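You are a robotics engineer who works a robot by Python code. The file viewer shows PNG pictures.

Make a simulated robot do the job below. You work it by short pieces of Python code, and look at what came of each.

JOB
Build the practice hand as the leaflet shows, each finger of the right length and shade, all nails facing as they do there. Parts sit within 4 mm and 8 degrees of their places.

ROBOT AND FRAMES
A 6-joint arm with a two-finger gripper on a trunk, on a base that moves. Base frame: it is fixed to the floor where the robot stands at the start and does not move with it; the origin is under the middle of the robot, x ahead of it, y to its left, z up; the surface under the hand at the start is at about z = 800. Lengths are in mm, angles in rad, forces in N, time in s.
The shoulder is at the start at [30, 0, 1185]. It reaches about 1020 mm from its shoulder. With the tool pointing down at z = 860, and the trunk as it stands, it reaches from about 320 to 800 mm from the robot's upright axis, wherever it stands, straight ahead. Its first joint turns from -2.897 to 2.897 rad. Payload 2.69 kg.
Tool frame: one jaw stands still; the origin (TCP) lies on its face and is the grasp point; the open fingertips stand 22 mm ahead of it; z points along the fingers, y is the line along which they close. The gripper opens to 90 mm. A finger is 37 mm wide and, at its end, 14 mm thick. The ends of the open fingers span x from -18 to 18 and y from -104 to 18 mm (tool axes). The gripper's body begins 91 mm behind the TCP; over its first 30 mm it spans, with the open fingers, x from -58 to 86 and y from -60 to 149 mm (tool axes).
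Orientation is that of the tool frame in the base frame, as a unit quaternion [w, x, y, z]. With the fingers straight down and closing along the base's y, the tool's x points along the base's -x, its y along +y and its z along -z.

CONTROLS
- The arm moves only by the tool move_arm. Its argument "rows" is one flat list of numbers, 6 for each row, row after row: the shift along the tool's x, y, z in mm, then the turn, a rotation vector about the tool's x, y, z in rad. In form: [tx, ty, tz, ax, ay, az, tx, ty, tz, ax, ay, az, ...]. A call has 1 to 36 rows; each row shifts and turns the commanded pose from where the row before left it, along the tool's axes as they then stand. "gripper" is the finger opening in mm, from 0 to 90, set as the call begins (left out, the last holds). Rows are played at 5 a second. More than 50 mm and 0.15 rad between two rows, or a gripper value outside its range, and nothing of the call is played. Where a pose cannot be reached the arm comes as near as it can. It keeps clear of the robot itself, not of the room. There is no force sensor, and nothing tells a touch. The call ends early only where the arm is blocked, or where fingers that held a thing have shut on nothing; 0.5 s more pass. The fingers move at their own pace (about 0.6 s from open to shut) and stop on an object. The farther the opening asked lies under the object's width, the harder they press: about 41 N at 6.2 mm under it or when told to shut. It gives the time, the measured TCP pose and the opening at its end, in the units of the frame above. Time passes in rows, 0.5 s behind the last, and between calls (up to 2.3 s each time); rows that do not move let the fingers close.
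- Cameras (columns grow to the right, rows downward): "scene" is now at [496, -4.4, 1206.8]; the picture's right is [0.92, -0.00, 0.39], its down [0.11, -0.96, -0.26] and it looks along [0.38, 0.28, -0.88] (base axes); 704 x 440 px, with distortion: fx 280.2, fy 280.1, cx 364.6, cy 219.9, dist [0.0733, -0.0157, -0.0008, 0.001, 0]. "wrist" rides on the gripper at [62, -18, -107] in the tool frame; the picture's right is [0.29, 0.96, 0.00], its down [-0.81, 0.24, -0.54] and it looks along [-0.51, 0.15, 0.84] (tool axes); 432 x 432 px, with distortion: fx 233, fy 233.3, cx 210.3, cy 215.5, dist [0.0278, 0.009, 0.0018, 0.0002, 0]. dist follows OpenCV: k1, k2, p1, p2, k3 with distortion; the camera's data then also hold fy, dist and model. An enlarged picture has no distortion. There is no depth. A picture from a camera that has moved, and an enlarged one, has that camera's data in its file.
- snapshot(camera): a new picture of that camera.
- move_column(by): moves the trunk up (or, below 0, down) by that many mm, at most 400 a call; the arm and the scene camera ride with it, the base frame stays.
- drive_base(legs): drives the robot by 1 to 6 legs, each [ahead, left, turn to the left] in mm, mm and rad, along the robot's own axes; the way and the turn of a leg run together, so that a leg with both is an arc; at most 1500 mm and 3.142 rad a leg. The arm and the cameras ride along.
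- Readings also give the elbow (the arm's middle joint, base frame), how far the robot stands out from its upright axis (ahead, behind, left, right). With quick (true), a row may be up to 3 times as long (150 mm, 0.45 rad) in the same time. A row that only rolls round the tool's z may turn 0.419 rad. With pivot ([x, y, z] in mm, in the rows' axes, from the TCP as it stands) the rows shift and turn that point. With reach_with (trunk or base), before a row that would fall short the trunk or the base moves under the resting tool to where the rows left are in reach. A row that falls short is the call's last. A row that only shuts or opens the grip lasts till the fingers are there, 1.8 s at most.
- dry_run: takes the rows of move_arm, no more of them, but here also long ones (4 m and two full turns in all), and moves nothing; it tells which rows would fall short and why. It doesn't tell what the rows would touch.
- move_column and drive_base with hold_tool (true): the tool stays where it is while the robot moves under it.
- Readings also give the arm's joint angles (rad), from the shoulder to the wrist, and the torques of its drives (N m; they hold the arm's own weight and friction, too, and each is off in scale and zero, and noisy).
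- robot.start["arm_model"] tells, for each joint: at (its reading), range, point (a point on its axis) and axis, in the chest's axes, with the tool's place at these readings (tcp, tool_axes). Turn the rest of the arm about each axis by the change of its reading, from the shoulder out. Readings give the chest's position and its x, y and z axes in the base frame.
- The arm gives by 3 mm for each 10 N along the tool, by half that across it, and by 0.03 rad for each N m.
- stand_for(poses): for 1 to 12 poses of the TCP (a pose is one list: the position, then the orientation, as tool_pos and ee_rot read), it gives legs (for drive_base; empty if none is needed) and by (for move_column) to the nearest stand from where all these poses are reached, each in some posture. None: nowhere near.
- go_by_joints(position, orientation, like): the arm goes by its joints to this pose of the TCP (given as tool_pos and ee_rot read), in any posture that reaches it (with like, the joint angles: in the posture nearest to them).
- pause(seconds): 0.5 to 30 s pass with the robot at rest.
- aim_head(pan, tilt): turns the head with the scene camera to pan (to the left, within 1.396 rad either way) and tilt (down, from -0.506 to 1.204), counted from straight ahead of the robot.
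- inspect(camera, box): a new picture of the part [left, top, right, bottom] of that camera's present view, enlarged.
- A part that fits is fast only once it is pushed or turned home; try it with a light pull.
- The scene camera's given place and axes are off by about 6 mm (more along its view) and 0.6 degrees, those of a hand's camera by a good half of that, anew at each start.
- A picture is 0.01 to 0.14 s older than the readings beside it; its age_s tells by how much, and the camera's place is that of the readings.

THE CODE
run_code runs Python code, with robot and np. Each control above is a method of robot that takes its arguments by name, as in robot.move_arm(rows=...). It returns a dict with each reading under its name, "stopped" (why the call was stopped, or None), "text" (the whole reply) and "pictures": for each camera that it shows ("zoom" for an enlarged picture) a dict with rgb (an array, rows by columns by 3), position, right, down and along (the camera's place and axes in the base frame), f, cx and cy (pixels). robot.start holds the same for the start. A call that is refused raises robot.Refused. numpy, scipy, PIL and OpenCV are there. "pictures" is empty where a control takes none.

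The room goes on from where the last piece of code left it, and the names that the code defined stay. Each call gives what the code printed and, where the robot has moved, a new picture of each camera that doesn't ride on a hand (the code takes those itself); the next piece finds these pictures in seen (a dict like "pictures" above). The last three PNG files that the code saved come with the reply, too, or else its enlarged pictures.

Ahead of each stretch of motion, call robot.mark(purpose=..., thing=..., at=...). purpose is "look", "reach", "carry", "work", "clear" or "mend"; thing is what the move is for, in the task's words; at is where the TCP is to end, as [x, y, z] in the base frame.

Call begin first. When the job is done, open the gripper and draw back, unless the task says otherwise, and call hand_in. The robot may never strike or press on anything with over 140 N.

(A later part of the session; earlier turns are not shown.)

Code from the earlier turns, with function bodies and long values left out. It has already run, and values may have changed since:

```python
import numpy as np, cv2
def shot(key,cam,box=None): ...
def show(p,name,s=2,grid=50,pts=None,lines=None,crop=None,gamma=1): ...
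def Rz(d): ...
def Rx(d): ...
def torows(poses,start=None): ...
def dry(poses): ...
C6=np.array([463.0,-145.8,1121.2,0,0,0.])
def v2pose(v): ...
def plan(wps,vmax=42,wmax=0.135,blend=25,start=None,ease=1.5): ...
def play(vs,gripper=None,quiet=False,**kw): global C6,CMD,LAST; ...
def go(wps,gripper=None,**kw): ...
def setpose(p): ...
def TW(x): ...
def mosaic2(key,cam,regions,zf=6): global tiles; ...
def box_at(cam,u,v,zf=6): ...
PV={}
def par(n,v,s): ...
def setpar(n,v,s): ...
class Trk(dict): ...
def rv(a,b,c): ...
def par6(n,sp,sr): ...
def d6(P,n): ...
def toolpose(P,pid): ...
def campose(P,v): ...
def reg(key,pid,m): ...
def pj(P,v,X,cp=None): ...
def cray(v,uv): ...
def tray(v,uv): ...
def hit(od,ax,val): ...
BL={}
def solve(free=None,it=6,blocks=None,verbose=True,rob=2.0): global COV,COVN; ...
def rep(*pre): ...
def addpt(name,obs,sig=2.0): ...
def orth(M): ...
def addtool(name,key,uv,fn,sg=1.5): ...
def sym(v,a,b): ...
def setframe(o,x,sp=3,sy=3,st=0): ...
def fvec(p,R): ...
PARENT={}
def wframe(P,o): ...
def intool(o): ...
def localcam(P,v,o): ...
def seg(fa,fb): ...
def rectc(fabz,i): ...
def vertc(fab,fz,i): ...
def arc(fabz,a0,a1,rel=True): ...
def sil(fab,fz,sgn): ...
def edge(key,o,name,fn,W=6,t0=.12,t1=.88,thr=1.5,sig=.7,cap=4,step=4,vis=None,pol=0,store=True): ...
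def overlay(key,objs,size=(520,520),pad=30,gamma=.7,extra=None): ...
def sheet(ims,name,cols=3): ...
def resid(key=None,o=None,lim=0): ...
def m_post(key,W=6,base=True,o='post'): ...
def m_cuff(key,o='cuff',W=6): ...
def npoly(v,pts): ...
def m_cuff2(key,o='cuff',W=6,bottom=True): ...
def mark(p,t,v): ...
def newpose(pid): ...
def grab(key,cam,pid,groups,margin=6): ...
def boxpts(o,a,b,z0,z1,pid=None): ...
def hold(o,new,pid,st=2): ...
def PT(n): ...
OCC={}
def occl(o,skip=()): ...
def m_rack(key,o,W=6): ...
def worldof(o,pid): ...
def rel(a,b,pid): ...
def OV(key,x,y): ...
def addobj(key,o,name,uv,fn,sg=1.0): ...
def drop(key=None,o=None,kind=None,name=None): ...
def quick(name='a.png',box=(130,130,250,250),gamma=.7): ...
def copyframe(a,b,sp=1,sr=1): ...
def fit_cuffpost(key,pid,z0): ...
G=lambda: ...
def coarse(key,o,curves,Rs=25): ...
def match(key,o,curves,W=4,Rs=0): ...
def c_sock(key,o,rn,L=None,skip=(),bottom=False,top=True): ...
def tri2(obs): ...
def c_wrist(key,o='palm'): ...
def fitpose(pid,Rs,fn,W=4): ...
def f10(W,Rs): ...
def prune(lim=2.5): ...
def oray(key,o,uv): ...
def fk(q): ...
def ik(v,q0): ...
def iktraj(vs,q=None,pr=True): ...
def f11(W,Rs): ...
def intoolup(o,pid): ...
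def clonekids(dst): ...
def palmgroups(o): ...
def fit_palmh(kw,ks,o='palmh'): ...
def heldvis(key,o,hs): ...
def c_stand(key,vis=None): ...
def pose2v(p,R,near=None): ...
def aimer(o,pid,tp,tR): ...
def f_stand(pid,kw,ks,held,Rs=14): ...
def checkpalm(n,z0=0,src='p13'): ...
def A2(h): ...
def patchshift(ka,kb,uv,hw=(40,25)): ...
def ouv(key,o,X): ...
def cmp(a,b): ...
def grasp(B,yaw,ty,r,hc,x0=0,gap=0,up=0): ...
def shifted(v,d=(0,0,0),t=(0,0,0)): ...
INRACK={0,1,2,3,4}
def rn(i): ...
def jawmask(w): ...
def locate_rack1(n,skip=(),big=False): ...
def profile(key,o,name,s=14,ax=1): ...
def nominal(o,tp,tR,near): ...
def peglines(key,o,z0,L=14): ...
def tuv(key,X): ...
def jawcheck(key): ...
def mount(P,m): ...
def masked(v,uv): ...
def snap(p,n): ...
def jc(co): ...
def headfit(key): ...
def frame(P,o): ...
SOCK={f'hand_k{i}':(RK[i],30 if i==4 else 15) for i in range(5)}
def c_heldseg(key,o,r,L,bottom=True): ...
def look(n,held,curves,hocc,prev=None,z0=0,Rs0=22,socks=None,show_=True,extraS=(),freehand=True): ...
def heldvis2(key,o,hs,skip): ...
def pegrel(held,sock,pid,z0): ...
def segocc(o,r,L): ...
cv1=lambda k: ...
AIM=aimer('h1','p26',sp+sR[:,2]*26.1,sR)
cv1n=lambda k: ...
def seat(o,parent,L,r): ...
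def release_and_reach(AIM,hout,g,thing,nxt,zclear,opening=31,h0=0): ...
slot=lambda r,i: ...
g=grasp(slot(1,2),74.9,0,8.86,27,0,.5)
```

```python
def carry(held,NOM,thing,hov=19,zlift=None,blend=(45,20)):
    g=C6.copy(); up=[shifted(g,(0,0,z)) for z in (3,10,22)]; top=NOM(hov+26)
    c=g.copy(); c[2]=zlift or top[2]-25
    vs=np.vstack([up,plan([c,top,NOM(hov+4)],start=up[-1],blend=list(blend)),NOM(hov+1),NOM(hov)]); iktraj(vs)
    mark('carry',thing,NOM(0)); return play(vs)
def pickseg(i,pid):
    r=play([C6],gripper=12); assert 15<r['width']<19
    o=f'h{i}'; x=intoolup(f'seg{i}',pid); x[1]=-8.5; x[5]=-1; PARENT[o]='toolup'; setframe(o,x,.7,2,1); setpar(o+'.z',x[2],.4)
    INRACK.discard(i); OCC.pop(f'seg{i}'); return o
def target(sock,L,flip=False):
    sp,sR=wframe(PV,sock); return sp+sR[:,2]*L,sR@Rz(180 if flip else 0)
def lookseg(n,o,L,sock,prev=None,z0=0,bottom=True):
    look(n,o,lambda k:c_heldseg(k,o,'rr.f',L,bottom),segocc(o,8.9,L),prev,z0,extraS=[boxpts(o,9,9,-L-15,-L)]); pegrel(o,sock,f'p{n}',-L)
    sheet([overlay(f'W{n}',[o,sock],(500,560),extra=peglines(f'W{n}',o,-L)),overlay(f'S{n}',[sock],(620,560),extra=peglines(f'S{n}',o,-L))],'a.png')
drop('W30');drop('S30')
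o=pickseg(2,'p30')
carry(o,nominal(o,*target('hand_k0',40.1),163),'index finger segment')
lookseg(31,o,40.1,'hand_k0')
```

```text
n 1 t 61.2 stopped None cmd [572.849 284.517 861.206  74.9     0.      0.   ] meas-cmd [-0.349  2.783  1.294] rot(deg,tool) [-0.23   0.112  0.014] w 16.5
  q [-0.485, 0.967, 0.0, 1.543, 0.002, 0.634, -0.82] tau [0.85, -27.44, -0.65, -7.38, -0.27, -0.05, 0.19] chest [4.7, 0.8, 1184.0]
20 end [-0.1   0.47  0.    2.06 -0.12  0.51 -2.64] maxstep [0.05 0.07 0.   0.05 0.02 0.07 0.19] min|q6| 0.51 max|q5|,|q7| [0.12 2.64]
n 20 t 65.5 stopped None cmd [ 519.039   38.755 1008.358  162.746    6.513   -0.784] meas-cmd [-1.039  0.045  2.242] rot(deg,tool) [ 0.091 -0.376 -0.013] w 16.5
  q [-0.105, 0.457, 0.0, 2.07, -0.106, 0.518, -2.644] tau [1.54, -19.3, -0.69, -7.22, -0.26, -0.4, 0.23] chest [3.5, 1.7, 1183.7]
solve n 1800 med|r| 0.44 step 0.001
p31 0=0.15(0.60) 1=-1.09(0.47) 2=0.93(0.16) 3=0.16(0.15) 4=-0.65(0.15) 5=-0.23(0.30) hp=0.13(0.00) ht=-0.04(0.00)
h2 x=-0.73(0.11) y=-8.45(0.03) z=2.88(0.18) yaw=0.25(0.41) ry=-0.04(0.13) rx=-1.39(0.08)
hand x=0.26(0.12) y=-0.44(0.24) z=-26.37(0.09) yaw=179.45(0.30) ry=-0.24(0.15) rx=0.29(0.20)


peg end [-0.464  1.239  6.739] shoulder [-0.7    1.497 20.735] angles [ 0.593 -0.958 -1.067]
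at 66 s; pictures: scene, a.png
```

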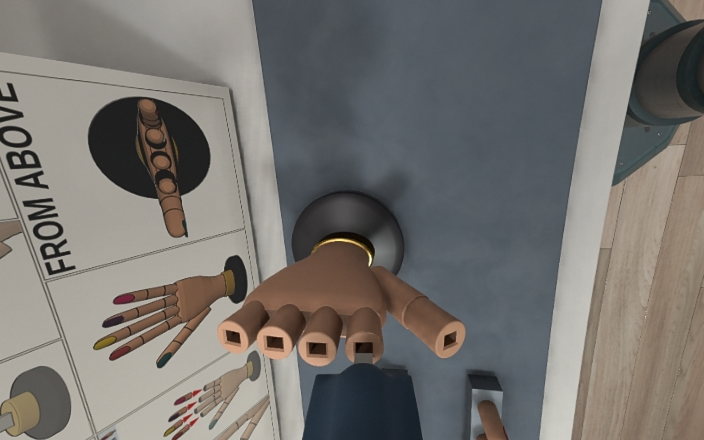

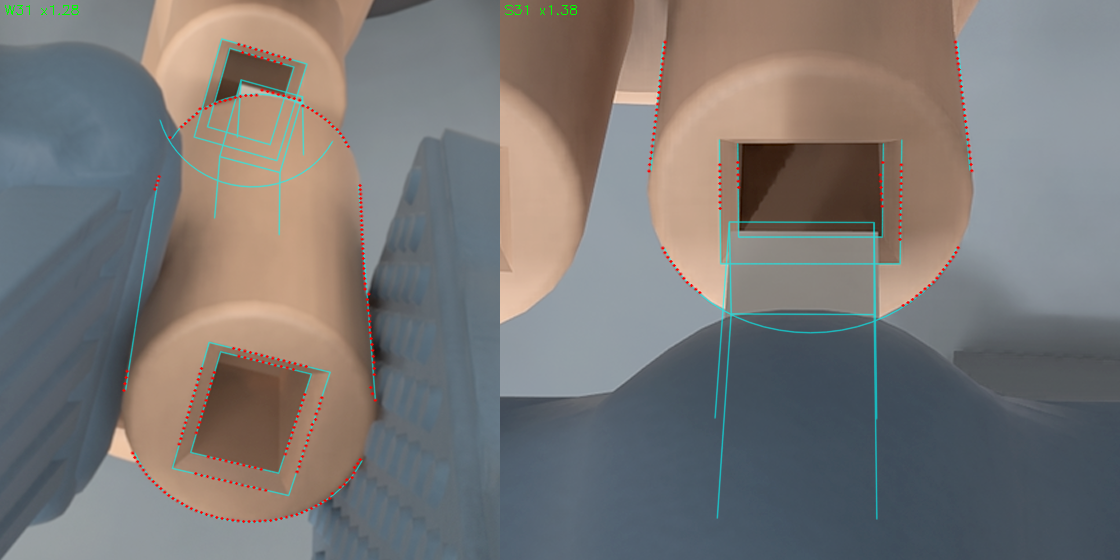

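```python
def c_peg(key,o,z0):
    if key[0]!='S': return []
    return [(f'pv{s}',seg(lambda P,s=s:[4*s,3,z0-2],lambda P,s=s:[4*s,3,z0-13]),dict(t0=0,t1=1,Wmax=4,thr=1)) for s in(1,-1)]
def lookseg(n,o,L,sock,prev=None,z0=0,bottom=True,peg=True):
    look(n,o,lambda k:c_heldseg(k,o,'rr.f',L,bottom)+(c_peg(k,o,-L) if peg else []),segocc(o,8.9,L),prev,z0,extraS=[boxpts(o,9,9,-L-15,-L)]); pegrel(o,sock,f'p{n}',-L)
    sheet([overlay(f'W{n}',[o,sock],(400,450),extra=peglines(f'W{n}',o,-L)),overlay(f'S{n}',[sock],(500,450),extra=peglines(f'S{n}',o,-L))],'a.png')
    drop(f'W{n}');drop(f'S{n}')
def shoulder(o,sock,pid,z0):
    p,R=worldof(o,pid); q,S=worldof(sock,pid); return S.T@(p+R@[0,0,z0]-q)
lookseg(31,'h2',40.1,'hand_k0','p31')
AIM=aimer('h2','p31',*target('hand_k0',40.1))
mark('work','index finger segment',AIM(0))
play([AIM(h) for h in(18,15.5,13.5,11.5,9.5)])
lookseg(32,'h2',40.1,'hand_k0','p31',peg=False)
```

```text
solve n 1815 med|r| 0.46 step 0.206
p31 0=0.48(0.62) 1=-1.21(0.59) 2=1.01(0.16) 3=0.14(0.18) 4=-0.73(0.17) 5=-0.45(0.30) hp=0.13(0.00) ht=-0.04(0.00)
h2 x=-0.68(0.09) y=-8.43(0.02) z=2.81(0.15) yaw=0.15(0.41) ry=-0.16(0.10) rx=-1.35(0.08)
hand x=0.32(0.13) y=-0.41(0.24) z=-26.36(0.09) yaw=179.67(0.30) ry=-0.32(0.17) rx=0.32(0.22)


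peg end [-0.305  1.292  6.666] shoulder [-0.57   1.54  20.662] angles [ 0.493 -1.078 -1.026]
n 5 t 66.9 stopped None cmd [519.643  40.808 997.222 162.271   7.604  -1.744] meas-cmd [-1.343  0.292  1.378] rot(deg,tool) [ 0.003 -0.14   0.021] w 16.5
  q [-0.122, 0.478, 0.0, 2.079, -0.176, 0.48, -2.555] tau [1.79, -19.11, -0.44, -8.15, -0.3, -0.61, 0.12] chest [3.3, 1.8, 1183.7]
solve n 1797 med|r| 0.42 step 0.041
p32 0=0.91(0.59) 1=-1.14(0.64) 2=0.82(0.16) 3=0.06(0.19) 4=-0.47(0.18) 5=-0.63(0.30) hp=0.13(0.00) ht=-0.04(0.00)
h2 x=-0.75(0.11) y=-8.45(0.03) z=2.93(0.18) yaw=0.25(0.41) ry=-0.13(0.13) rx=-1.36(0.08)
hand x=0.32(0.12) y=-0.42(0.24) z=-26.37(0.09) yaw=179.86(0.30) ry=-0.47(0.18) rx=0.42(0.24)


peg end [-0.417 -0.051 -4.694] shoulder [-0.312 -0.052  9.306] angles [0.072 0.429 0.007]
at 67 s; pictures: scene, a.png
```

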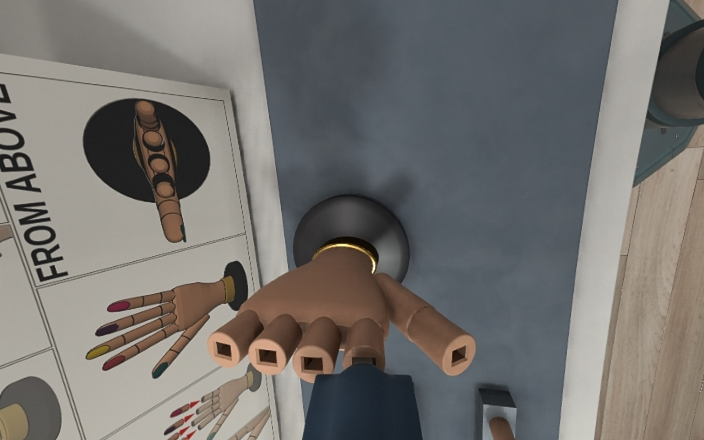

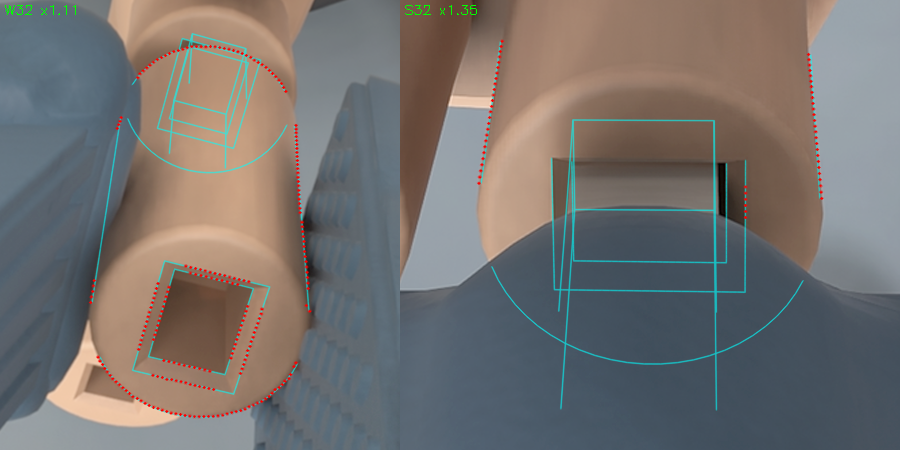

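```python
play([AIM(h,.2) for h in(6,2,-2,-5)])
lookseg(33,'h2',40.1,'hand_k0','p32',z0=5,bottom=False,peg=False)
```

```text
n 4 t 68.3 stopped None cmd [521.045  40.291 982.797 162.271   7.604  -1.744] meas-cmd [-1.145  0.309  6.203] rot(deg,tool) [ 0.349 -0.19  -0.07 ] w 16.5
  q [-0.12, 0.503, 0.0, 2.079, -0.175, 0.456, -2.559] tau [1.81, -12.97, -0.37, -5.43, -0.27, -0.64, 0.13] chest [1.0, -0.9, 1184.6]
solve n 1823 med|r| 0.46 step 0.054
p33 0=0.40(0.56) 1=-0.64(0.61) 2=5.87(0.16) 3=0.34(0.20) 4=-0.61(0.17) 5=-0.73(0.30) hp=0.13(0.00) ht=-0.04(0.00)
h2 x=-0.81(0.12) y=-8.47(0.03) z=2.99(0.20) yaw=0.25(0.41) ry=-0.08(0.29) rx=-1.32(0.11)
hand x=0.48(0.13) y=-0.23(0.22) z=-26.37(0.09) yaw=180.01(0.30) ry=-0.42(0.17) rx=0.43(0.23)

S33:a_thumb:far 2.2
peg end [ -0.104  -0.479 -13.96 ] shoulder [-0.033 -0.421  0.04 ] angles [ 0.025  0.289 -0.235]
at 68 s; pictures: scene, a.png
```

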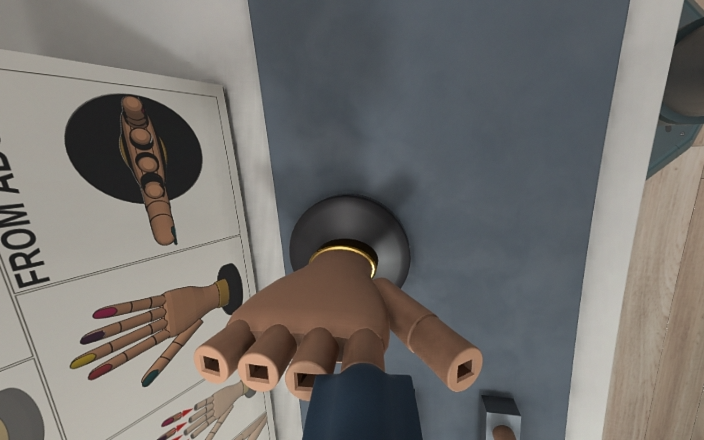

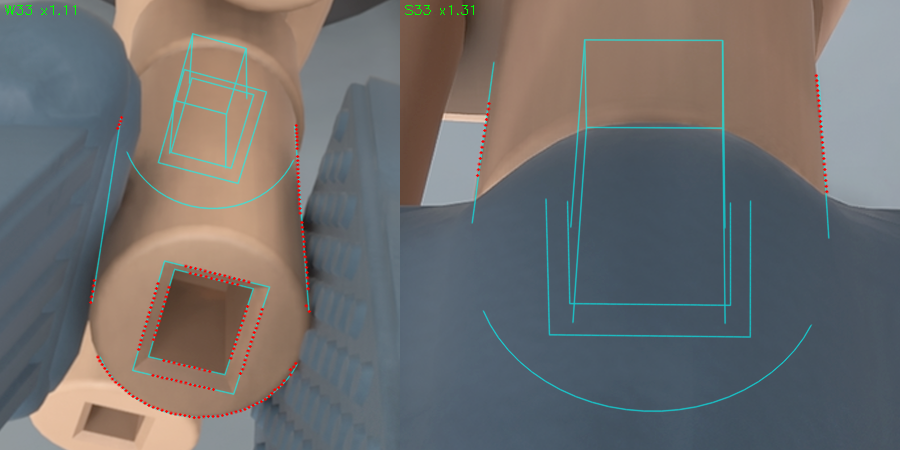

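```python
seat('a_index','hand_k0',40.1,'rr.f')
for a,s in zip(['x','y','z','yaw','ry','rx'],[.3,.3,.1,.5,.3,.3]): setpar(f'hand.{a}',PV[f'hand.{a}'],s)
g=grasp(slot(1,0),74.9,0,8.86,32,0,.5,-.4)
release_and_reach(AIM,32,g,'index finger segment','middle finger segment',945)
locate_rack1(34); print(intoolup('slot10','p34'),intoolup('seg0','p34')); drop('W34');drop('S34')
def quick(name='a.png',box=(110,110,290,290),gamma=.7):
    p=shot('_t','wrist',box); show(p,name,1.2,gamma=gamma,grid=0)
quick()
```

```text
19 end [-0.38  0.89  0.    1.73 -0.    0.52 -0.93] maxstep [0.03 0.08 0.   0.03 0.02 0.07 0.15] min|q6| 0.46 max|q5|,|q7| [0.19 2.56]
n 19 t 73.1 stopped None cmd [552.011 207.278 865.806  74.9     0.      0.   ] meas-cmd [-3.411  0.522  0.994] rot(deg,tool) [0.    0.    0.175] w 30.3
  q [-0.38, 0.876, 0.0, 1.752, -0.002, 0.51, -0.923] tau [0.91, -25.91, -0.54, -6.3, -0.18, -0.19, 0.21] chest [4.0, 2.1, 1184.9]
solve n 900 med|r| 0.41 step 0.001
p34 0=-1.00(0.01) 1=-0.47(0.01) 2=-0.41(0.02) 3=0.09(0.02) 4=0.04(0.01) 5=0.17(0.01)
[  0.778 -10.136 -41.701   0.169  -0.044   0.087] [  0.573 -10.183  10.527   0.268   0.018   0.067]
at 73 s; pictures: scene, a.png
```

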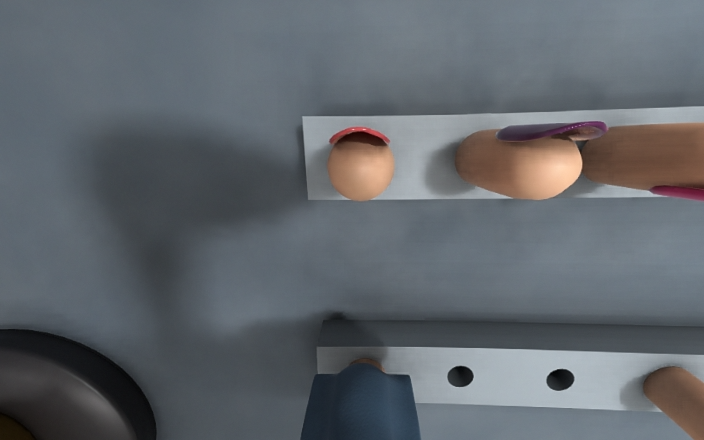

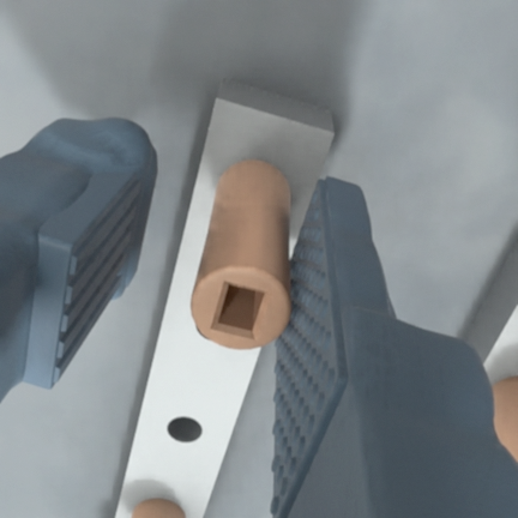

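```python
def grippts(w):
    G={}
    def box(x,y,z,s=3): return np.array(np.meshgrid(*[np.linspace(a,b,max(2,int((b-a)/s)+1)) for a,b in(x,y,z)])).reshape(3,-1).T
    G['fixed']=np.vstack([box((-15,15),(0,1.5),(-44,22)),box((-18.5,18.5),(1.5,14),(-20,22)),box((-26,26),(2,32),(-91,-20),5)])
    th=np.arcsin((47-w)/93.2)-np.arcsin(-5/93.2); c,s=np.cos(th),np.sin(th)
    M=np.vstack([box((-14,14),(-54,-52),(8,16),2),box((-18.5,18.5),(-70,-55),(-25,21)),box((-22,22),(-85,-56),(-80,-25),5)])-[0,-47,-80]
    G['swing']=np.c_[M[:,0],-47+M[:,1]*c+M[:,2]*s,-80-M[:,1]*s+M[:,2]*c]
    G['body']=np.vstack([box((-58,86),(-60,60),(-121,-88),8),box((-30,30),(55,122),(-100,-42),8)])
    return G
def clearance(vs,w,held=None,skip=(),lim=8,start=None):
    G=grippts(w)
    if held:
        p,R=wframe(PV,held[0][0]); G['part']=np.vstack([p+np.array([[r*np.cos(a),r*np.sin(a),z] for a in np.arange(0,6.28,.4) for z in np.linspace(z0,z1,12)])@R.T for _,r,z0,z1 in held])
    V=np.vstack([C6 if start is None else start,vs]); V=np.vstack([np.linspace(a,b,8,endpoint=False) for a,b in zip(V[:-1],V[1:])]+[V[-1]]); out={}
    F={n:(wframe(PV,o),r,z0,z1) for n,(o,r,z0,z1) in OCC.items() if n not in skip and not intool(o)}
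    for j,v in enumerate(V):
        P,R=v2pose(v)
        for gname,X in G.items():
            Xw=P+X@R.T
            for n,((q,S),r,z0,z1) in F.items():
                if np.linalg.norm(q-P)>200: continue
                A=(Xw-q)@S; dr=np.hypot(A[:,0],A[:,1])-r; dz=np.maximum(z0-A[:,2],A[:,2]-z1)
                d=np.where((dr>0)&(dz>0),np.hypot(dr,dz),np.maximum(dr,dz)).min()
                if d<out.get((gname,n),(lim,))[0]: out[(gname,n)]=(round(float(d),1),j//8)
    print('clearances',out); return out
def carry(held,NOM,thing,hocc,hov=19,over=30,zlift=None,blend=(45,20),go_=True,skip=(),need=.2):
    g=C6.copy(); up=[shifted(g,(0,0,z)) for z in (3,10,22)]; top=NOM(hov+over)
    c=g.copy(); c[2]=zlift or top[2]-20
    vs=np.vstack([up,plan([c,top,NOM(hov+4)],start=up[-1],blend=list(blend)),NOM(hov+1),NOM(hov)]); iktraj(vs)
    cl=clearance(vs,LAST['width']+1.3,hocc,skip)
    assert all(d>=need for d,_ in cl.values())
    if go_: mark('carry',thing,NOM(0)); return play(vs)
def closeon(o,pid,r,opening=12):
    x=intoolup(o,pid); gap=-x[1]-r; g=shifted(C6,t=(0,-(gap-.3),0)) if gap>.7 else C6
    rr=play([g,g,g] if gap>.7 else [g],gripper=opening); assert 2*r-3<rr['width']<2*r+1.5
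    x[1]=-r+.4; x[5]=-1.3; return x
def pickseg(i,pid):
    o=f'h{i}'; x=closeon(f'seg{i}',pid,8.86); PARENT[o]='toolup'; setframe(o,x,.7,2,1); setpar(o+'.z',x[2],.4)
    INRACK.discard(i); OCC.pop(f'seg{i}'); return o
def biased(NOM,pid):
    t,r=d6(PV,pid)
    def f(h): p,R=v2pose(NOM(h)); return pose2v(p-t,R@r.T,NOM(h)[3])
    return f
o=pickseg(0,'p34')
carry(o,biased(nominal(o,*target('hand_k1',52.2),163),'p32'),'middle finger segment',segocc(o,8.1,52.2))
lookseg(35,o,52.2,'hand_k1','p32')
```

```text
n 3 t 74.1 stopped None cmd [552.999 207.012 865.806  74.9     0.      0.   ] meas-cmd [-2.199  0.988  1.794] rot(deg,tool) [-0.048  0.252  0.175] w 16.4
  q [-0.38, 0.878, 0.0, 1.747, -0.003, 0.515, -0.922] tau [0.74, -25.35, -0.74, -6.73, -0.27, -0.15, 0.2] chest [3.9, 2.1, 1184.9]
21 end [-0.08  0.53  0.    1.91 -0.07  0.67 -2.7 ] maxstep [0.03 0.07 0.   0.02 0.01 0.07 0.15] min|q6| 0.52 max|q5|,|q7| [0.07 2.7 ]
clearances {('part', 'a_index'): (5.0, 21), ('fixed', 'a_index'): (2.3, 21), ('part', 'hand_k1'): (2.9, 21), ('swing', 'a_index'): (4.7, 21), ('part', 'hand_k0'): (7.3, 21)}
n 21 t 78.7 stopped None cmd [ 545.947   32.857 1014.62   162.29     2.086   -1.763] meas-cmd [-1.247 -0.557 -0.02 ] rot(deg,tool) [-0.242 -0.037  0.216] w 16.4
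  q [-0.084, 0.52, 0.0, 1.923, -0.073, 0.675, -2.688] tau [1.08, -20.89, -0.81, -8.06, -0.32, -0.29, 0.21] chest [3.6, -0.8, 1185.6]
solve n 1895 med|r| 0.46 step 0.001
p35 0=1.24(0.61) 1=-1.68(0.63) 2=0.86(0.11) 3=-0.30(0.18) 4=-0.44(0.17) 5=-0.55(0.29) hp=0.12(0.00) ht=-0.03(0.00)
h0 x=0.45(0.06) y=-8.60(0.02) z=10.71(0.08) yaw=0.24(0.40) ry=-0.02(0.06) rx=-0.31(0.07)
hand x=0.39(0.14) y=-0.36(0.25) z=-26.36(0.09) yaw=180.16(0.29) ry=-0.40(0.18) rx=0.40(0.21)


peg end [-0.707  1.553  5.165] shoulder [-0.717  1.215 19.161] angles [-0.248 -0.035  1.385]
at 79 s; pictures: scene, a.png
```

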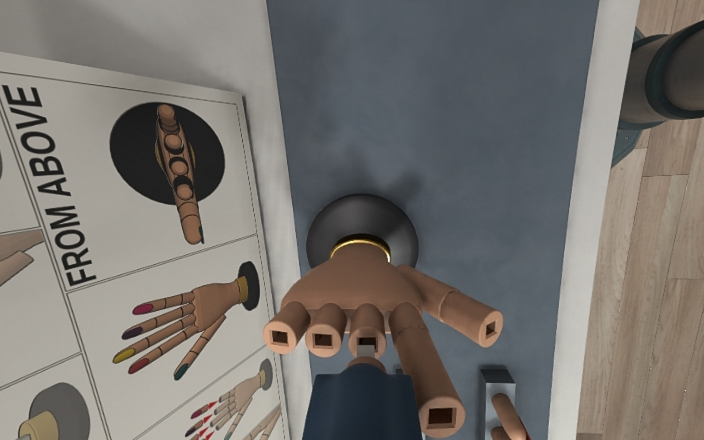

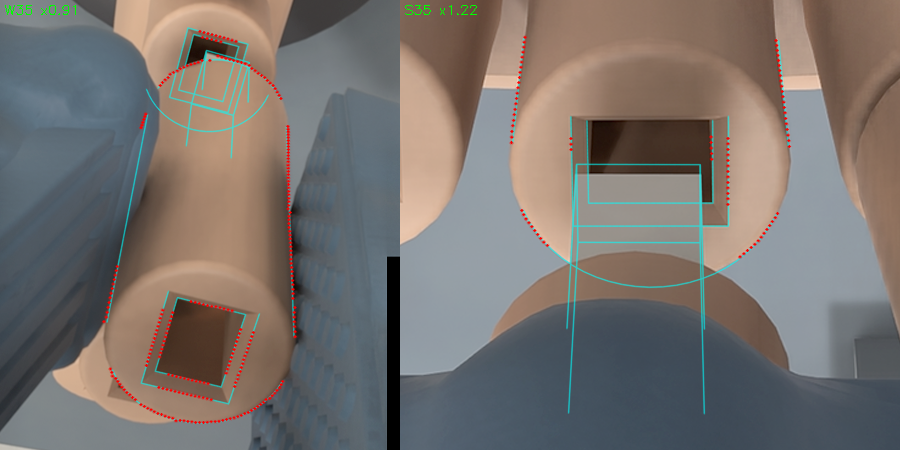

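```python
def insertseg(n,o,L,sock,thing):
    global AIM
    AIM=aimer(o,f'p{n}',*target(sock,L)); mark('work',thing,AIM(0))
    vs=[AIM(h) for h in(17.5,15.5,13.5,11.5,9.5)]; clearance(vs+[AIM(0)],17.7,None,lim=3)
    play(vs)
    lookseg(n+1,o,L,sock,f'p{n}',peg=False); s=shoulder(o,sock,f'p{n+1}',-L)
    if s[2]>10.9: print('NOT IN'); return False
    dx,dy=np.clip(-s[:2]*.6,-.4,.4)
    play([AIM(h,dx,dy) for h in(6,2,-2,-5)])
    lookseg(n+2,o,L,sock,f'p{n+1}',z0=5,bottom=False,peg=False)
    return shoulder(o,sock,f'p{n+2}',-L)[2]<.7
print(insertseg(35,'h0',52.2,'hand_k1','middle finger segment'))
```

```text
clearances {('fixed', 'a_index'): (0.4, 6), ('swing', 'a_index'): (2.2, 6)}
n 5 t 80.0 stopped None cmd [ 545.574   33.128 1004.774  162.527    2.1     -0.384] meas-cmd [-1.174  0.772  0.326] rot(deg,tool) [-0.244 -0.148  0.007] w 16.4
  q [-0.075, 0.534, 0.0, 1.936, -0.035, 0.639, -2.733] tau [0.96, -21.01, -0.77, -7.7, -0.21, -0.29, 0.21] chest [3.6, -0.9, 1185.6]
solve n 1754 med|r| 0.45 step 0.001
p36 0=1.31(0.58) 1=-1.06(0.61) 2=0.51(0.11) 3=-0.17(0.18) 4=-0.60(0.17) 5=-0.58(0.29) hp=0.13(0.00) ht=-0.03(0.00)
h0 x=0.48(0.06) y=-8.61(0.02) z=10.66(0.08) yaw=0.36(0.42) ry=0.03(0.09) rx=-0.32(0.07)
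hand x=0.52(0.13) y=-0.29(0.24) z=-26.35(0.09) yaw=179.97(0.29) ry=-0.33(0.17) rx=0.54(0.21)


peg end [ 0.262 -0.43  -4.844] shoulder [ 0.219 -0.36   9.155] angles [ 0.334 -0.176 -0.289]
n 4 t 81.2 stopped None cmd [546.003  32.667 990.286 162.527   2.1    -0.384] meas-cmd [-2.403  0.633  7.214] rot(deg,tool) [0.148 0.139 0.015] w 16.4
  q [-0.072, 0.553, 0.0, 1.936, -0.031, 0.616, -2.738] tau [1.49, -14.71, -0.33, -5.41, -0.17, -0.45, 0.15] chest [2.1, 0.2, 1185.1]
solve n 1613 med|r| 0.44 step 0.001
p37 0=1.38(0.55) 1=-0.75(0.58) 2=5.58(0.11) 3=-0.04(0.18) 4=-0.51(0.17) 5=-0.60(0.29) hp=0.14(0.00) ht=-0.03(0.00)
h0 x=0.21(0.12) y=-8.69(0.03) z=11.12(0.19) yaw=0.35(0.42) ry=0.82(0.32) rx=-0.56(0.10)
hand x=0.57(0.13) y=-0.21(0.25) z=-26.36(0.09) yaw=179.97(0.29) ry=-0.46(0.17) rx=0.55(0.22)


peg end [ -0.968  -0.909 -13.79 ] shoulder [-0.766 -0.746  0.208] angles [ 0.337  0.832 -0.663]
True
at 81 s; pictures: scene, a.png
```

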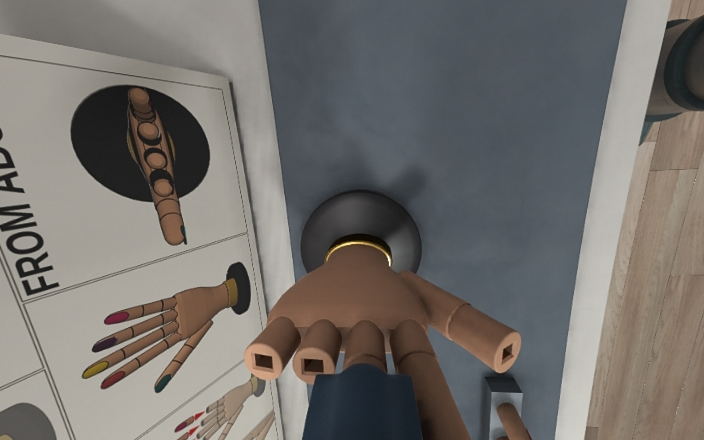

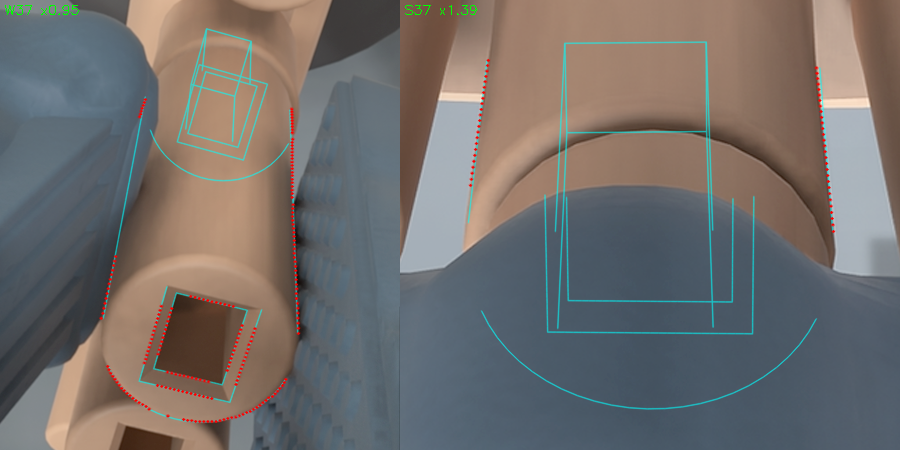

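```python
seat('a_middle','hand_k1',52.2,'rr.f')
def release_and_reach(AIM,hout,g,thing,nxt,zclear,opening=31,h0=0,own=()):
    a=shifted(AIM(h0+3),t=(0,1.8,0)); b=shifted(AIM(hout+14),t=(0,2.5,0))
    c=shifted(g,t=(0,2.5,0)); c[2]=zclear; d=shifted(g,(0,0,14),(0,1.6,0))
    m=(b+c)/2; m[2]=max(m[2],b[2]-12)
    vs=np.vstack([[a],plan([b,m,c,d],start=a,blend=[16,60,28]),shifted(g,(0,0,5),(0,.7,0)),shifted(g,(0,0,1),(0,.1,0)),g]); iktraj(vs)
    cl=clearance(vs[1:],opening,start=a,lim=6); assert all(d>(-1.2 if k[1] in own else .3) for k,(d,_) in cl.items())
    mark('clear',thing,b); play([AIM(h0),AIM(h0)],gripper=opening,quiet=True)
    mark('reach',nxt,g); return play(vs)
g=grasp(slot(1,4),74.9,0,8.86,27,0,.5,-.6)
release_and_reach(AIM,40,g,'middle finger segment','ring finger segment',935,own=('a_middle','seg4'))
locate_rack1(38); print(intoolup('slot14','p38'),intoolup('seg4','p38')); drop('W38');drop('S38'); quick()
```

```text
19 end [-0.57  1.09  0.    1.28 -0.    0.78 -0.74] maxstep [0.05 0.07 0.   0.08 0.01 0.07 0.19] min|q6| 0.62 max|q5|,|q7| [0.04 2.74]
clearances {('fixed', 'a_index'): (2.4, 0), ('fixed', 'a_middle'): (-2.6, 1), ('fixed', 'seg4'): (-0.4, 18)}
Traceback (most recent call last):
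  File "code70", line 12, in <module>
    release_and_reach(AIM,40,g,'middle finger segment','ring finger segment',935,own=('a_middle','seg4'))
    ~~~~~~~~~~~~~~~~~^^^^^^^^^^^^^^^^^^^^^^^^^^^^^^^^^^^^^^^^^^^^^^^^^^^^^^^^^^^^^^^^^^^^^^^^^^^^^^^^^^^^
  File "code70", line 8, in release_and_reach
    cl=clearance(vs[1:],opening,start=a,lim=6); assert all(d>(-1.2 if k[1] in own else .3) for k,(d,_) in cl.items())
                                                       ~~~^^^^^^^^^^^^^^^^^^^^^^^^^^^^^^^^^^^^^^^^^^^^^^^^^^^^^^^^^^^
AssertionError
at 81 s; pictures: none, as the robot has not moved
```

```python
release_and_reach(AIM,54,g,'middle finger segment','ring finger segment',935,own=('a_middle','seg4'))
locate_rack1(38); print(intoolup('slot14','p38'),intoolup('seg4','p38')); drop('W38');drop('S38'); quick()
```

```text
19 end [-0.57  1.09  0.    1.28 -0.    0.78 -0.74] maxstep [0.06 0.08 0.   0.08 0.   0.09 0.19] min|q6| 0.62 max|q5|,|q7| [0.03 2.74]
clearances {('fixed', 'a_index'): (2.4, 0), ('fixed', 'a_middle'): (-0.0, 1), ('fixed', 'seg4'): (-0.4, 18)}
n 19 t 86.1 stopped None cmd [593.686 361.756 860.606  74.9     0.      0.   ] meas-cmd [-0.186  2.844  2.094] rot(deg,tool) [-0.343 -0.118 -0.146] w 31.5
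  q [-0.572, 1.077, 0.0, 1.29, 0.007, 0.771, -0.744] tau [0.95, -29.53, -0.64, -9.04, -0.23, -0.19, 0.19] chest [3.7, 2.5, 1183.2]
solve n 625 med|r| 1.28 step 0.016
p38 0=0.58(0.02) 1=1.50(0.01) 2=-0.11(0.03) 3=0.15(0.03) 4=-0.35(0.03) 5=-0.79(0.03)
[ -1.955  -9.074 -36.803  -0.789   0.353   0.144] [-1.53  -9.213  3.355 -0.745  0.421  0.19 ]
at 86 s; pictures: scene, a.png
```

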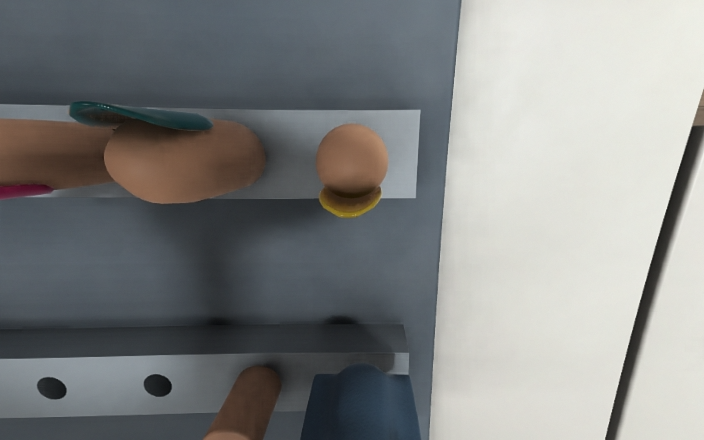

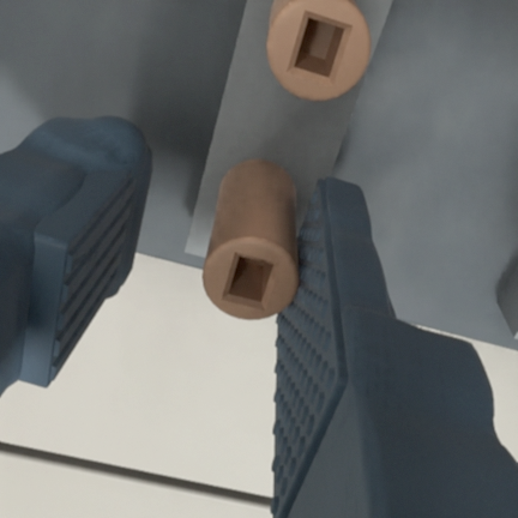

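```python
o=pickseg(4,'p38'); setpar('h4.z',PV['h4.z'],.8)
carry(o,biased(nominal(o,*target('hand_k2',40.1),163),'p35'),'ring finger segment',segocc(o,8.1,40.1),over=48)
lookseg(39,o,40.1,'hand_k2','p35')
```

```text
n 1 t 87.4 stopped None cmd [593.686 361.756 860.606  74.9     0.      0.   ] meas-cmd [0.414 2.044 0.794] rot(deg,tool) [-0.23   0.112 -0.146] w 16.4
  q [-0.572, 1.08, 0.0, 1.281, 0.003, 0.78, -0.74] tau [0.56, -28.53, -0.69, -7.74, -0.2, -0.16, 0.2] chest [3.6, 2.3, 1183.2]
22 end [-0.05  0.63  0.    1.76 -0.01  0.82 -2.8 ] maxstep [0.05 0.06 0.   0.07 0.01 0.06 0.18] min|q6| 0.78 max|q5|,|q7| [0.03 2.8 ]
clearances {('part', 'a_middle'): (4.3, 21), ('fixed', 'a_middle'): (0.4, 22), ('swing', 'a_middle'): (1.1, 21), ('part', 'hand_k1'): (5.7, 22), ('part', 'hand_k2'): (2.8, 22)}
n 22 t 92.4 stopped None cmd [ 570.372   26.356 1007.509  163.282   -3.334   -1.531] meas-cmd [-0.972  1.644  0.791] rot(deg,tool) [-0.119 -0.014  0.011] w 16.4
  q [-0.052, 0.613, 0.0, 1.772, -0.01, 0.819, -2.789] tau [0.77, -22.53, -0.44, -8.56, -0.29, -0.1, 0.18] chest [3.6, -0.1, 1184.5]
solve n 1848 med|r| 0.46 step 0.001
p39 0=1.38(0.60) 1=-0.35(0.61) 2=0.64(0.11) 3=-0.29(0.18) 4=-0.56(0.17) 5=-0.51(0.29) hp=0.12(0.00) ht=-0.03(0.00)
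h4 x=-2.09(0.10) y=-8.55(0.02) z=3.50(0.17) yaw=0.24(0.40) ry=0.12(0.11) rx=-0.74(0.11)
hand x=0.59(0.14) y=-0.28(0.24) z=-26.39(0.09) yaw=180.06(0.30) ry=-0.34(0.18) rx=0.28(0.21)
W39:stand:near 2.9
S39:a_index:far 3.0
peg end [-0.164 -1.481  4.934] shoulder [-0.299 -1.678 18.931] angles [ 0.834 -0.563  0.798]
at 92 s; pictures: scene, a.png
```

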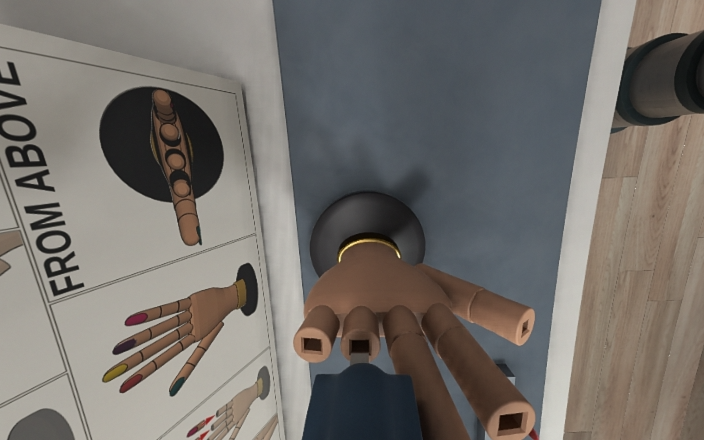

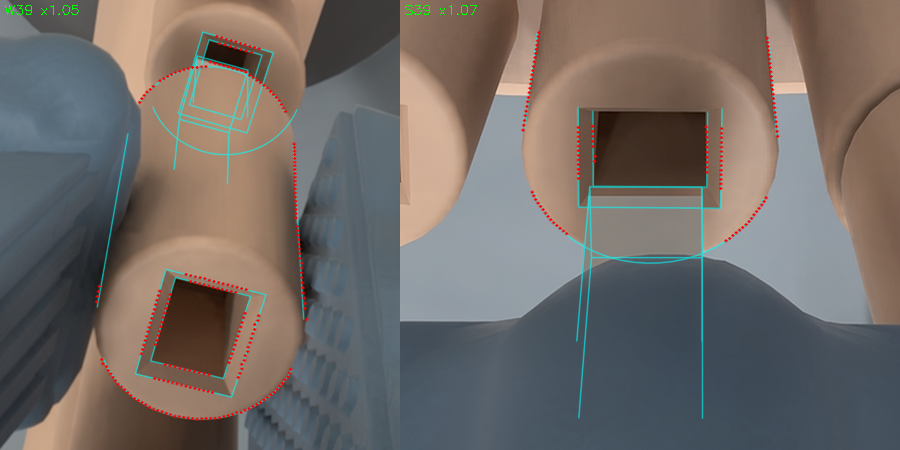

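```python
print(insertseg(39,'h4',40.1,'hand_k2','ring finger segment'))
```

```text
clearances {('fixed', 'a_middle'): (-0.2, 0), ('swing', 'a_middle'): (-0.1, 6)}
n 5 t 93.7 stopped None cmd [568.488  24.645 997.998 162.443  -2.777  -0.773] meas-cmd [-1.288 -0.345  2.002] rot(deg,tool) [ 0.093 -0.133  0.064] w 16.4
  q [-0.044, 0.62, 0.0, 1.792, 0.01, 0.778, -2.796] tau [1.21, -23.01, -0.5, -8.02, -0.18, -0.14, 0.17] chest [3.7, -0.1, 1184.5]
solve n 1512 med|r| 0.51 step 0.001
p40 0=1.71(0.57) 1=0.09(0.58) 2=0.54(0.11) 3=-0.23(0.18) 4=-0.66(0.17) 5=-0.47(0.29) hp=0.13(0.00) ht=-0.03(0.00)
h4 x=-2.24(0.11) y=-8.58(0.03) z=3.76(0.20) yaw=0.23(0.41) ry=0.19(0.13) rx=-0.88(0.10)
hand x=0.52(0.15) y=-0.19(0.25) z=-26.38(0.09) yaw=180.07(0.30) ry=-0.33(0.18) rx=0.47(0.21)
W40:stand:near 2.9

peg end [-0.417 -0.319 -4.345] shoulder [-0.427 -0.224  9.654] angles [-0.057 -0.043 -0.39 ]
n 4 t 94.8 stopped None cmd [567.403  24.758 983.536 162.443  -2.777  -0.773] meas-cmd [-0.703  0.242  7.264] rot(deg,tool) [ 0.319 -0.168  0.059] w 16.4
  q [-0.042, 0.637, 0.0, 1.798, 0.012, 0.757, -2.8] tau [1.55, -17.45, -0.45, -5.91, -0.27, -0.33, 0.16] chest [2.6, 0.7, 1185.8]
solve n 1387 med|r| 0.52 step 0.001
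p41 0=1.92(0.54) 1=0.10(0.56) 2=5.55(0.10) 3=-0.18(0.18) 4=-0.61(0.17) 5=-0.48(0.29) hp=0.13(0.00) ht=-0.03(0.00)
h4 x=-2.40(0.15) y=-8.61(0.03) z=4.08(0.25) yaw=0.30(0.43) ry=1.01(0.44) rx=-1.19(0.22)
hand x=0.52(0.15) y=-0.17(0.25) z=-26.37(0.09) yaw=179.98(0.30) ry=-0.44(0.18) rx=0.57(0.21)
W41:stand:near 2.9

peg end [ -0.865  -0.455 -13.497] shoulder [-0.636 -0.25   0.499] angles [ 0.132  0.941 -0.837]
True
at 95 s; pictures: scene, a.png
```

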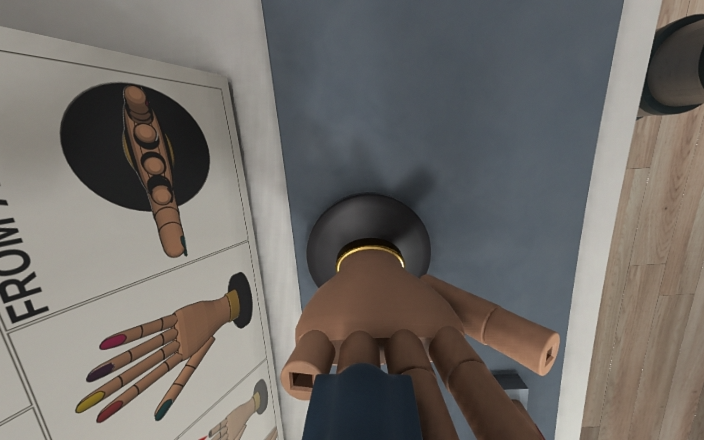

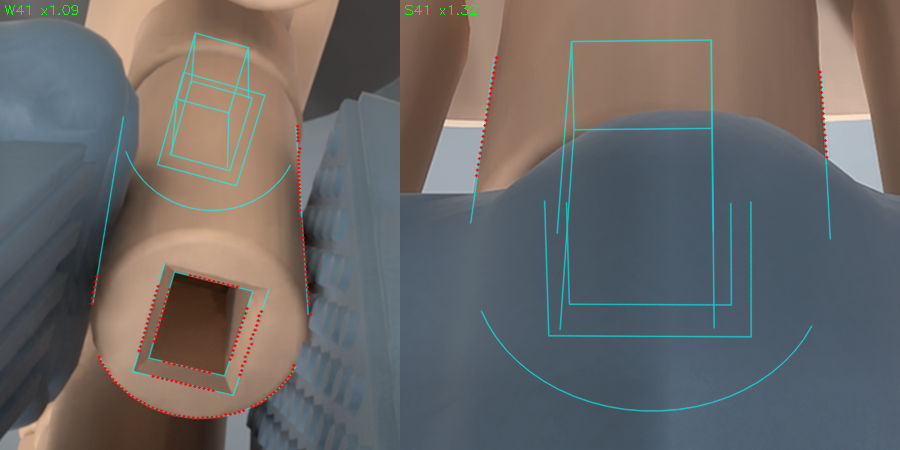

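```python
seat('a_ring','hand_k2',40.1,'rr.f')
g=grasp(slot(1,3)-[.4,1.0,0],74.9,0,8.86,18,-1.5,.5,-.3)
release_and_reach(AIM,56,g,'ring finger segment','little finger segment',925,own=('a_ring','a_middle','seg3'))
locate_rack1(42); print(intoolup('slot13','p42'),intoolup('seg3','p42')); drop('W42');drop('S42'); quick()
```

```text
19 end [-0.53  1.04  0.    1.42 -0.    0.68 -0.78] maxstep [0.05 0.08 0.   0.06 0.01 0.09 0.18] min|q6| 0.68 max|q5|,|q7| [0.03 2.8 ]
clearances {('fixed', 'a_middle'): (2.9, 0), ('fixed', 'a_ring'): (1.7, 0), ('fixed', 'seg3'): (-0.3, 17)}
n 19 t 99.7 stopped None cmd [582.477 320.688 851.906  74.9     0.      0.   ] meas-cmd [-1.377  1.712  2.594] rot(deg,tool) [-0.23   0.112 -0.146] w 31.5
  q [-0.527, 1.03, 0.0, 1.429, 0.002, 0.681, -0.782] tau [1.62, -28.75, -0.69, -7.62, -0.26, -0.19, 0.14] chest [3.5, 2.5, 1184.9]
solve n 284 med|r| 0.11 step 0.001
p42 0=-0.79(0.02) 1=1.05(0.11) 2=0.29(0.18) 3=-0.03(0.11) 4=0.10(0.03) 5=0.01(0.13)
[  1.812 -10.535 -28.484   0.013  -0.102  -0.033] [  1.842 -10.531  -2.327   0.127  -0.084  -0.046]
at 100 s; pictures: scene, a.png
```

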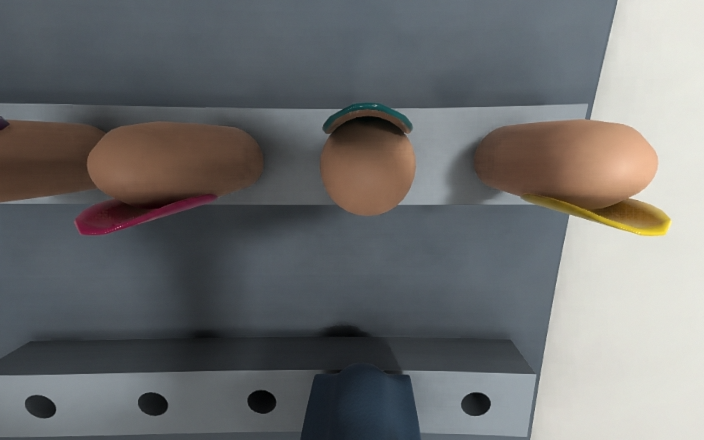

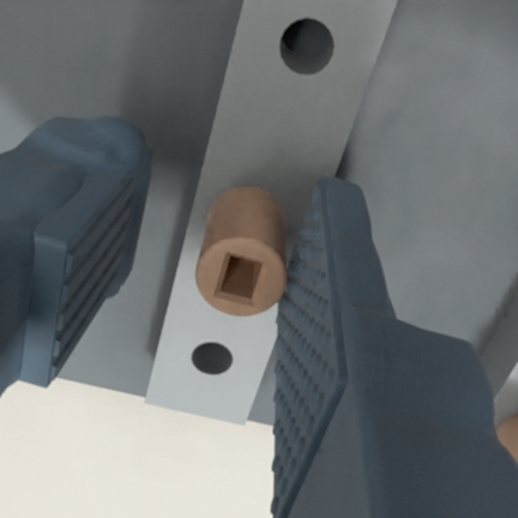

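```python
grab('S42b','scene','p42',[boxpts(f'slot2{i}',11,14,0,48) for i in (2,3,4)]+[TW([[-16,9,22],[16,9,22]]),boxpts('rack1',100,14,-15,0)[4:],boxpts('rack2',100,14,0,0)[4:]])
o=pickseg(3,'p42'); setpar('h3.rx',-.9,1)
carry(o,biased(nominal(o,*target('hand_k3',26.1),163),'p39'),'little finger segment',segocc(o,8.1,26.1),over=46,need=-.3)
lookseg(43,o,26.1,'hand_k3','p39')
```

```text
n 3 t 101.0 stopped None cmd [583.801 320.331 851.906  74.9     0.      0.   ] meas-cmd [-0.101  1.269  1.594] rot(deg,tool) [-0.3    0.203 -0.146] w 16.4
  q [-0.527, 1.033, 0.0, 1.421, 0.0, 0.689, -0.782] tau [1.34, -28.61, -0.65, -7.89, -0.22, -0.11, 0.18] chest [3.6, 2.6, 1184.9]
22 end [-0.01  0.76  0.    1.54  0.04  1.02 -2.85] maxstep [0.05 0.07 0.   0.04 0.02 0.06 0.19] min|q6| 0.69 max|q5|,|q7| [0.12 2.85]
clearances {('fixed', 'a_ring'): (3.8, 22), ('swing', 'a_ring'): (3.8, 22), ('part', 'a_ring'): (6.2, 22), ('part', 'hand_k3'): (2.8, 22), ('part', 'hand_k2'): (7.4, 22)}
n 22 t 105.7 stopped None cmd [601.148  15.774 995.879 162.382 -10.73   -1.311] meas-cmd [-0.448 -0.174  0.921] rot(deg,tool) [ 0.175 -0.356  0.047] w 16.4
  q [-0.009, 0.752, 0.0, 1.55, 0.047, 1.025, -2.855] tau [1.79, -25.11, -0.54, -9.12, -0.08, 0.07, 0.13] chest [5.0, 0.2, 1183.9]
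solve n 1513 med|r| 0.46 step 0.001
p43 0=1.64(0.53) 1=-0.43(0.58) 2=0.19(0.17) 3=-0.27(0.17) 4=-0.63(0.16) 5=-0.45(0.29) hp=0.11(0.00) ht=-0.02(0.00)
h3 x=1.74(0.12) y=-8.42(0.03) z=-2.06(0.21) yaw=-0.02(0.44) ry=-0.01(0.18) rx=-1.67(0.18)
hand x=0.40(0.15) y=-0.11(0.25) z=-26.38(0.09) yaw=180.13(0.30) ry=-0.15(0.17) rx=0.48(0.21)

S43:hand_k3:in1 3.1 | S43:a_index:far 2.9
peg end [-1.188 -0.553  4.85 ] shoulder [-1.255 -0.372 18.849] angles [-0.362 -0.282 -0.739]
at 106 s; pictures: scene, a.png
```

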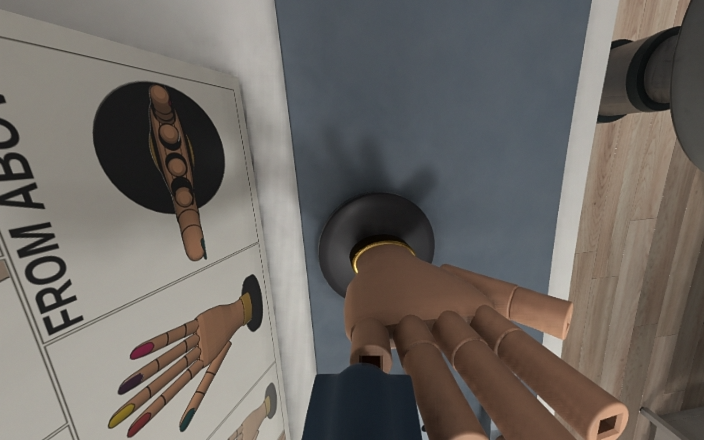

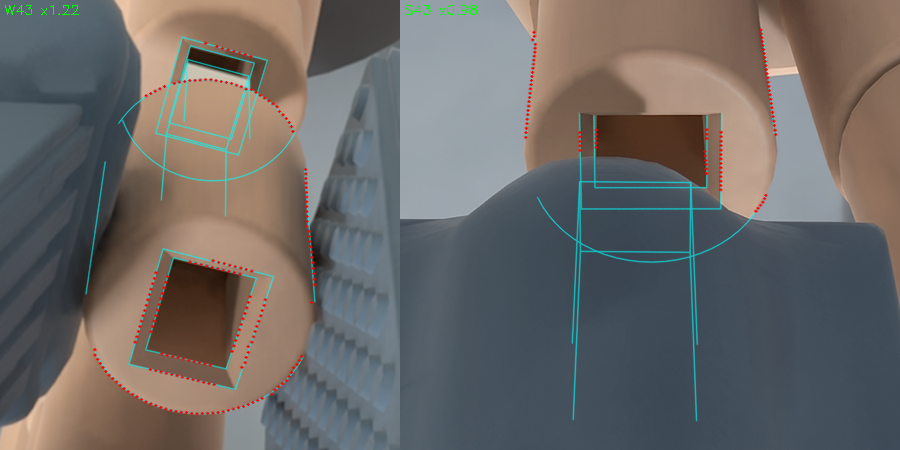

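```python
for a,s in zip(['x','y','z','yaw','ry','rx'],[.2,.2,.2,.5,.3,.4]): setpar(f'h3.{a}',PV[f'h3.{a}'],s)
print(insertseg(43,'h3',26.1,'hand_k3','little finger segment'))
```

```text
clearances {('swing', 'a_ring'): (1.2, 6), ('fixed', 'a_ring'): (2.4, 6)}
n 5 t 107.2 stopped None cmd [598.164  16.58  987.073 162.762 -10.446  -1.975] meas-cmd [-1.964 -0.18   0.727] rot(deg,tool) [ 0.231 -0.197 -0.106] w 16.4
  q [-0.016, 0.756, 0.0, 1.573, 0.035, 0.995, -2.85] tau [1.65, -24.91, -0.53, -8.67, -0.14, 0.14, 0.12] chest [5.0, 0.3, 1183.9]
solve n 1233 med|r| 0.54 step 0.001
p44 0=1.33(0.50) 1=-0.42(0.56) 2=0.34(0.16) 3=-0.13(0.17) 4=-0.61(0.16) 5=-0.35(0.29) hp=0.11(0.00) ht=-0.02(0.00)
h3 x=1.72(0.08) y=-8.41(0.02) z=-1.97(0.14) yaw=-0.06(0.33) ry=0.07(0.15) rx=-1.69(0.16)
hand x=0.46(0.15) y=-0.07(0.25) z=-26.36(0.09) yaw=180.27(0.32) ry=-0.18(0.17) rx=0.53(0.21)

S44:a_thumb:out3 -4.6
peg end [ 0.309  0.201 -4.341] shoulder [0.34  0.257 9.659] angles [-0.263  0.126 -0.228]
n 4 t 108.1 stopped None cmd [595.693  17.358 972.804 162.762 -10.446  -1.975] meas-cmd [-0.193 -0.958  5.896] rot(deg,tool) [ 0.248 -0.085 -0.106] w 16.4
  q [-0.016, 0.77, 0.0, 1.578, 0.037, 0.974, -2.852] tau [0.62, -19.72, -0.64, -5.45, -0.07, 0.05, 0.13] chest [3.5, -0.8, 1185.7]
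solve n 1032 med|r| 0.46 step 0.002
p45 0=2.02(0.48) 1=-0.95(0.54) 2=4.87(0.17) 3=-0.06(0.18) 4=-0.36(0.16) 5=-0.37(0.29) hp=0.12(0.00) ht=-0.02(0.00)
h3 x=1.74(0.09) y=-8.41(0.02) z=-2.04(0.15) yaw=-0.10(0.33) ry=-0.04(0.23) rx=-1.60(0.20)
hand x=0.41(0.20) y=-0.18(0.27) z=-26.38(0.09) yaw=180.02(0.34) ry=-0.29(0.18) rx=0.63(0.21)
W45:a_thumb:far -3.3
S45:a_thumb:out0 4.4
peg end [  0.252   0.296 -14.255] shoulder [ 0.345  0.362 -0.255] angles [-0.02   0.381 -0.268]
True
at 108 s; pictures: scene, a.png
```

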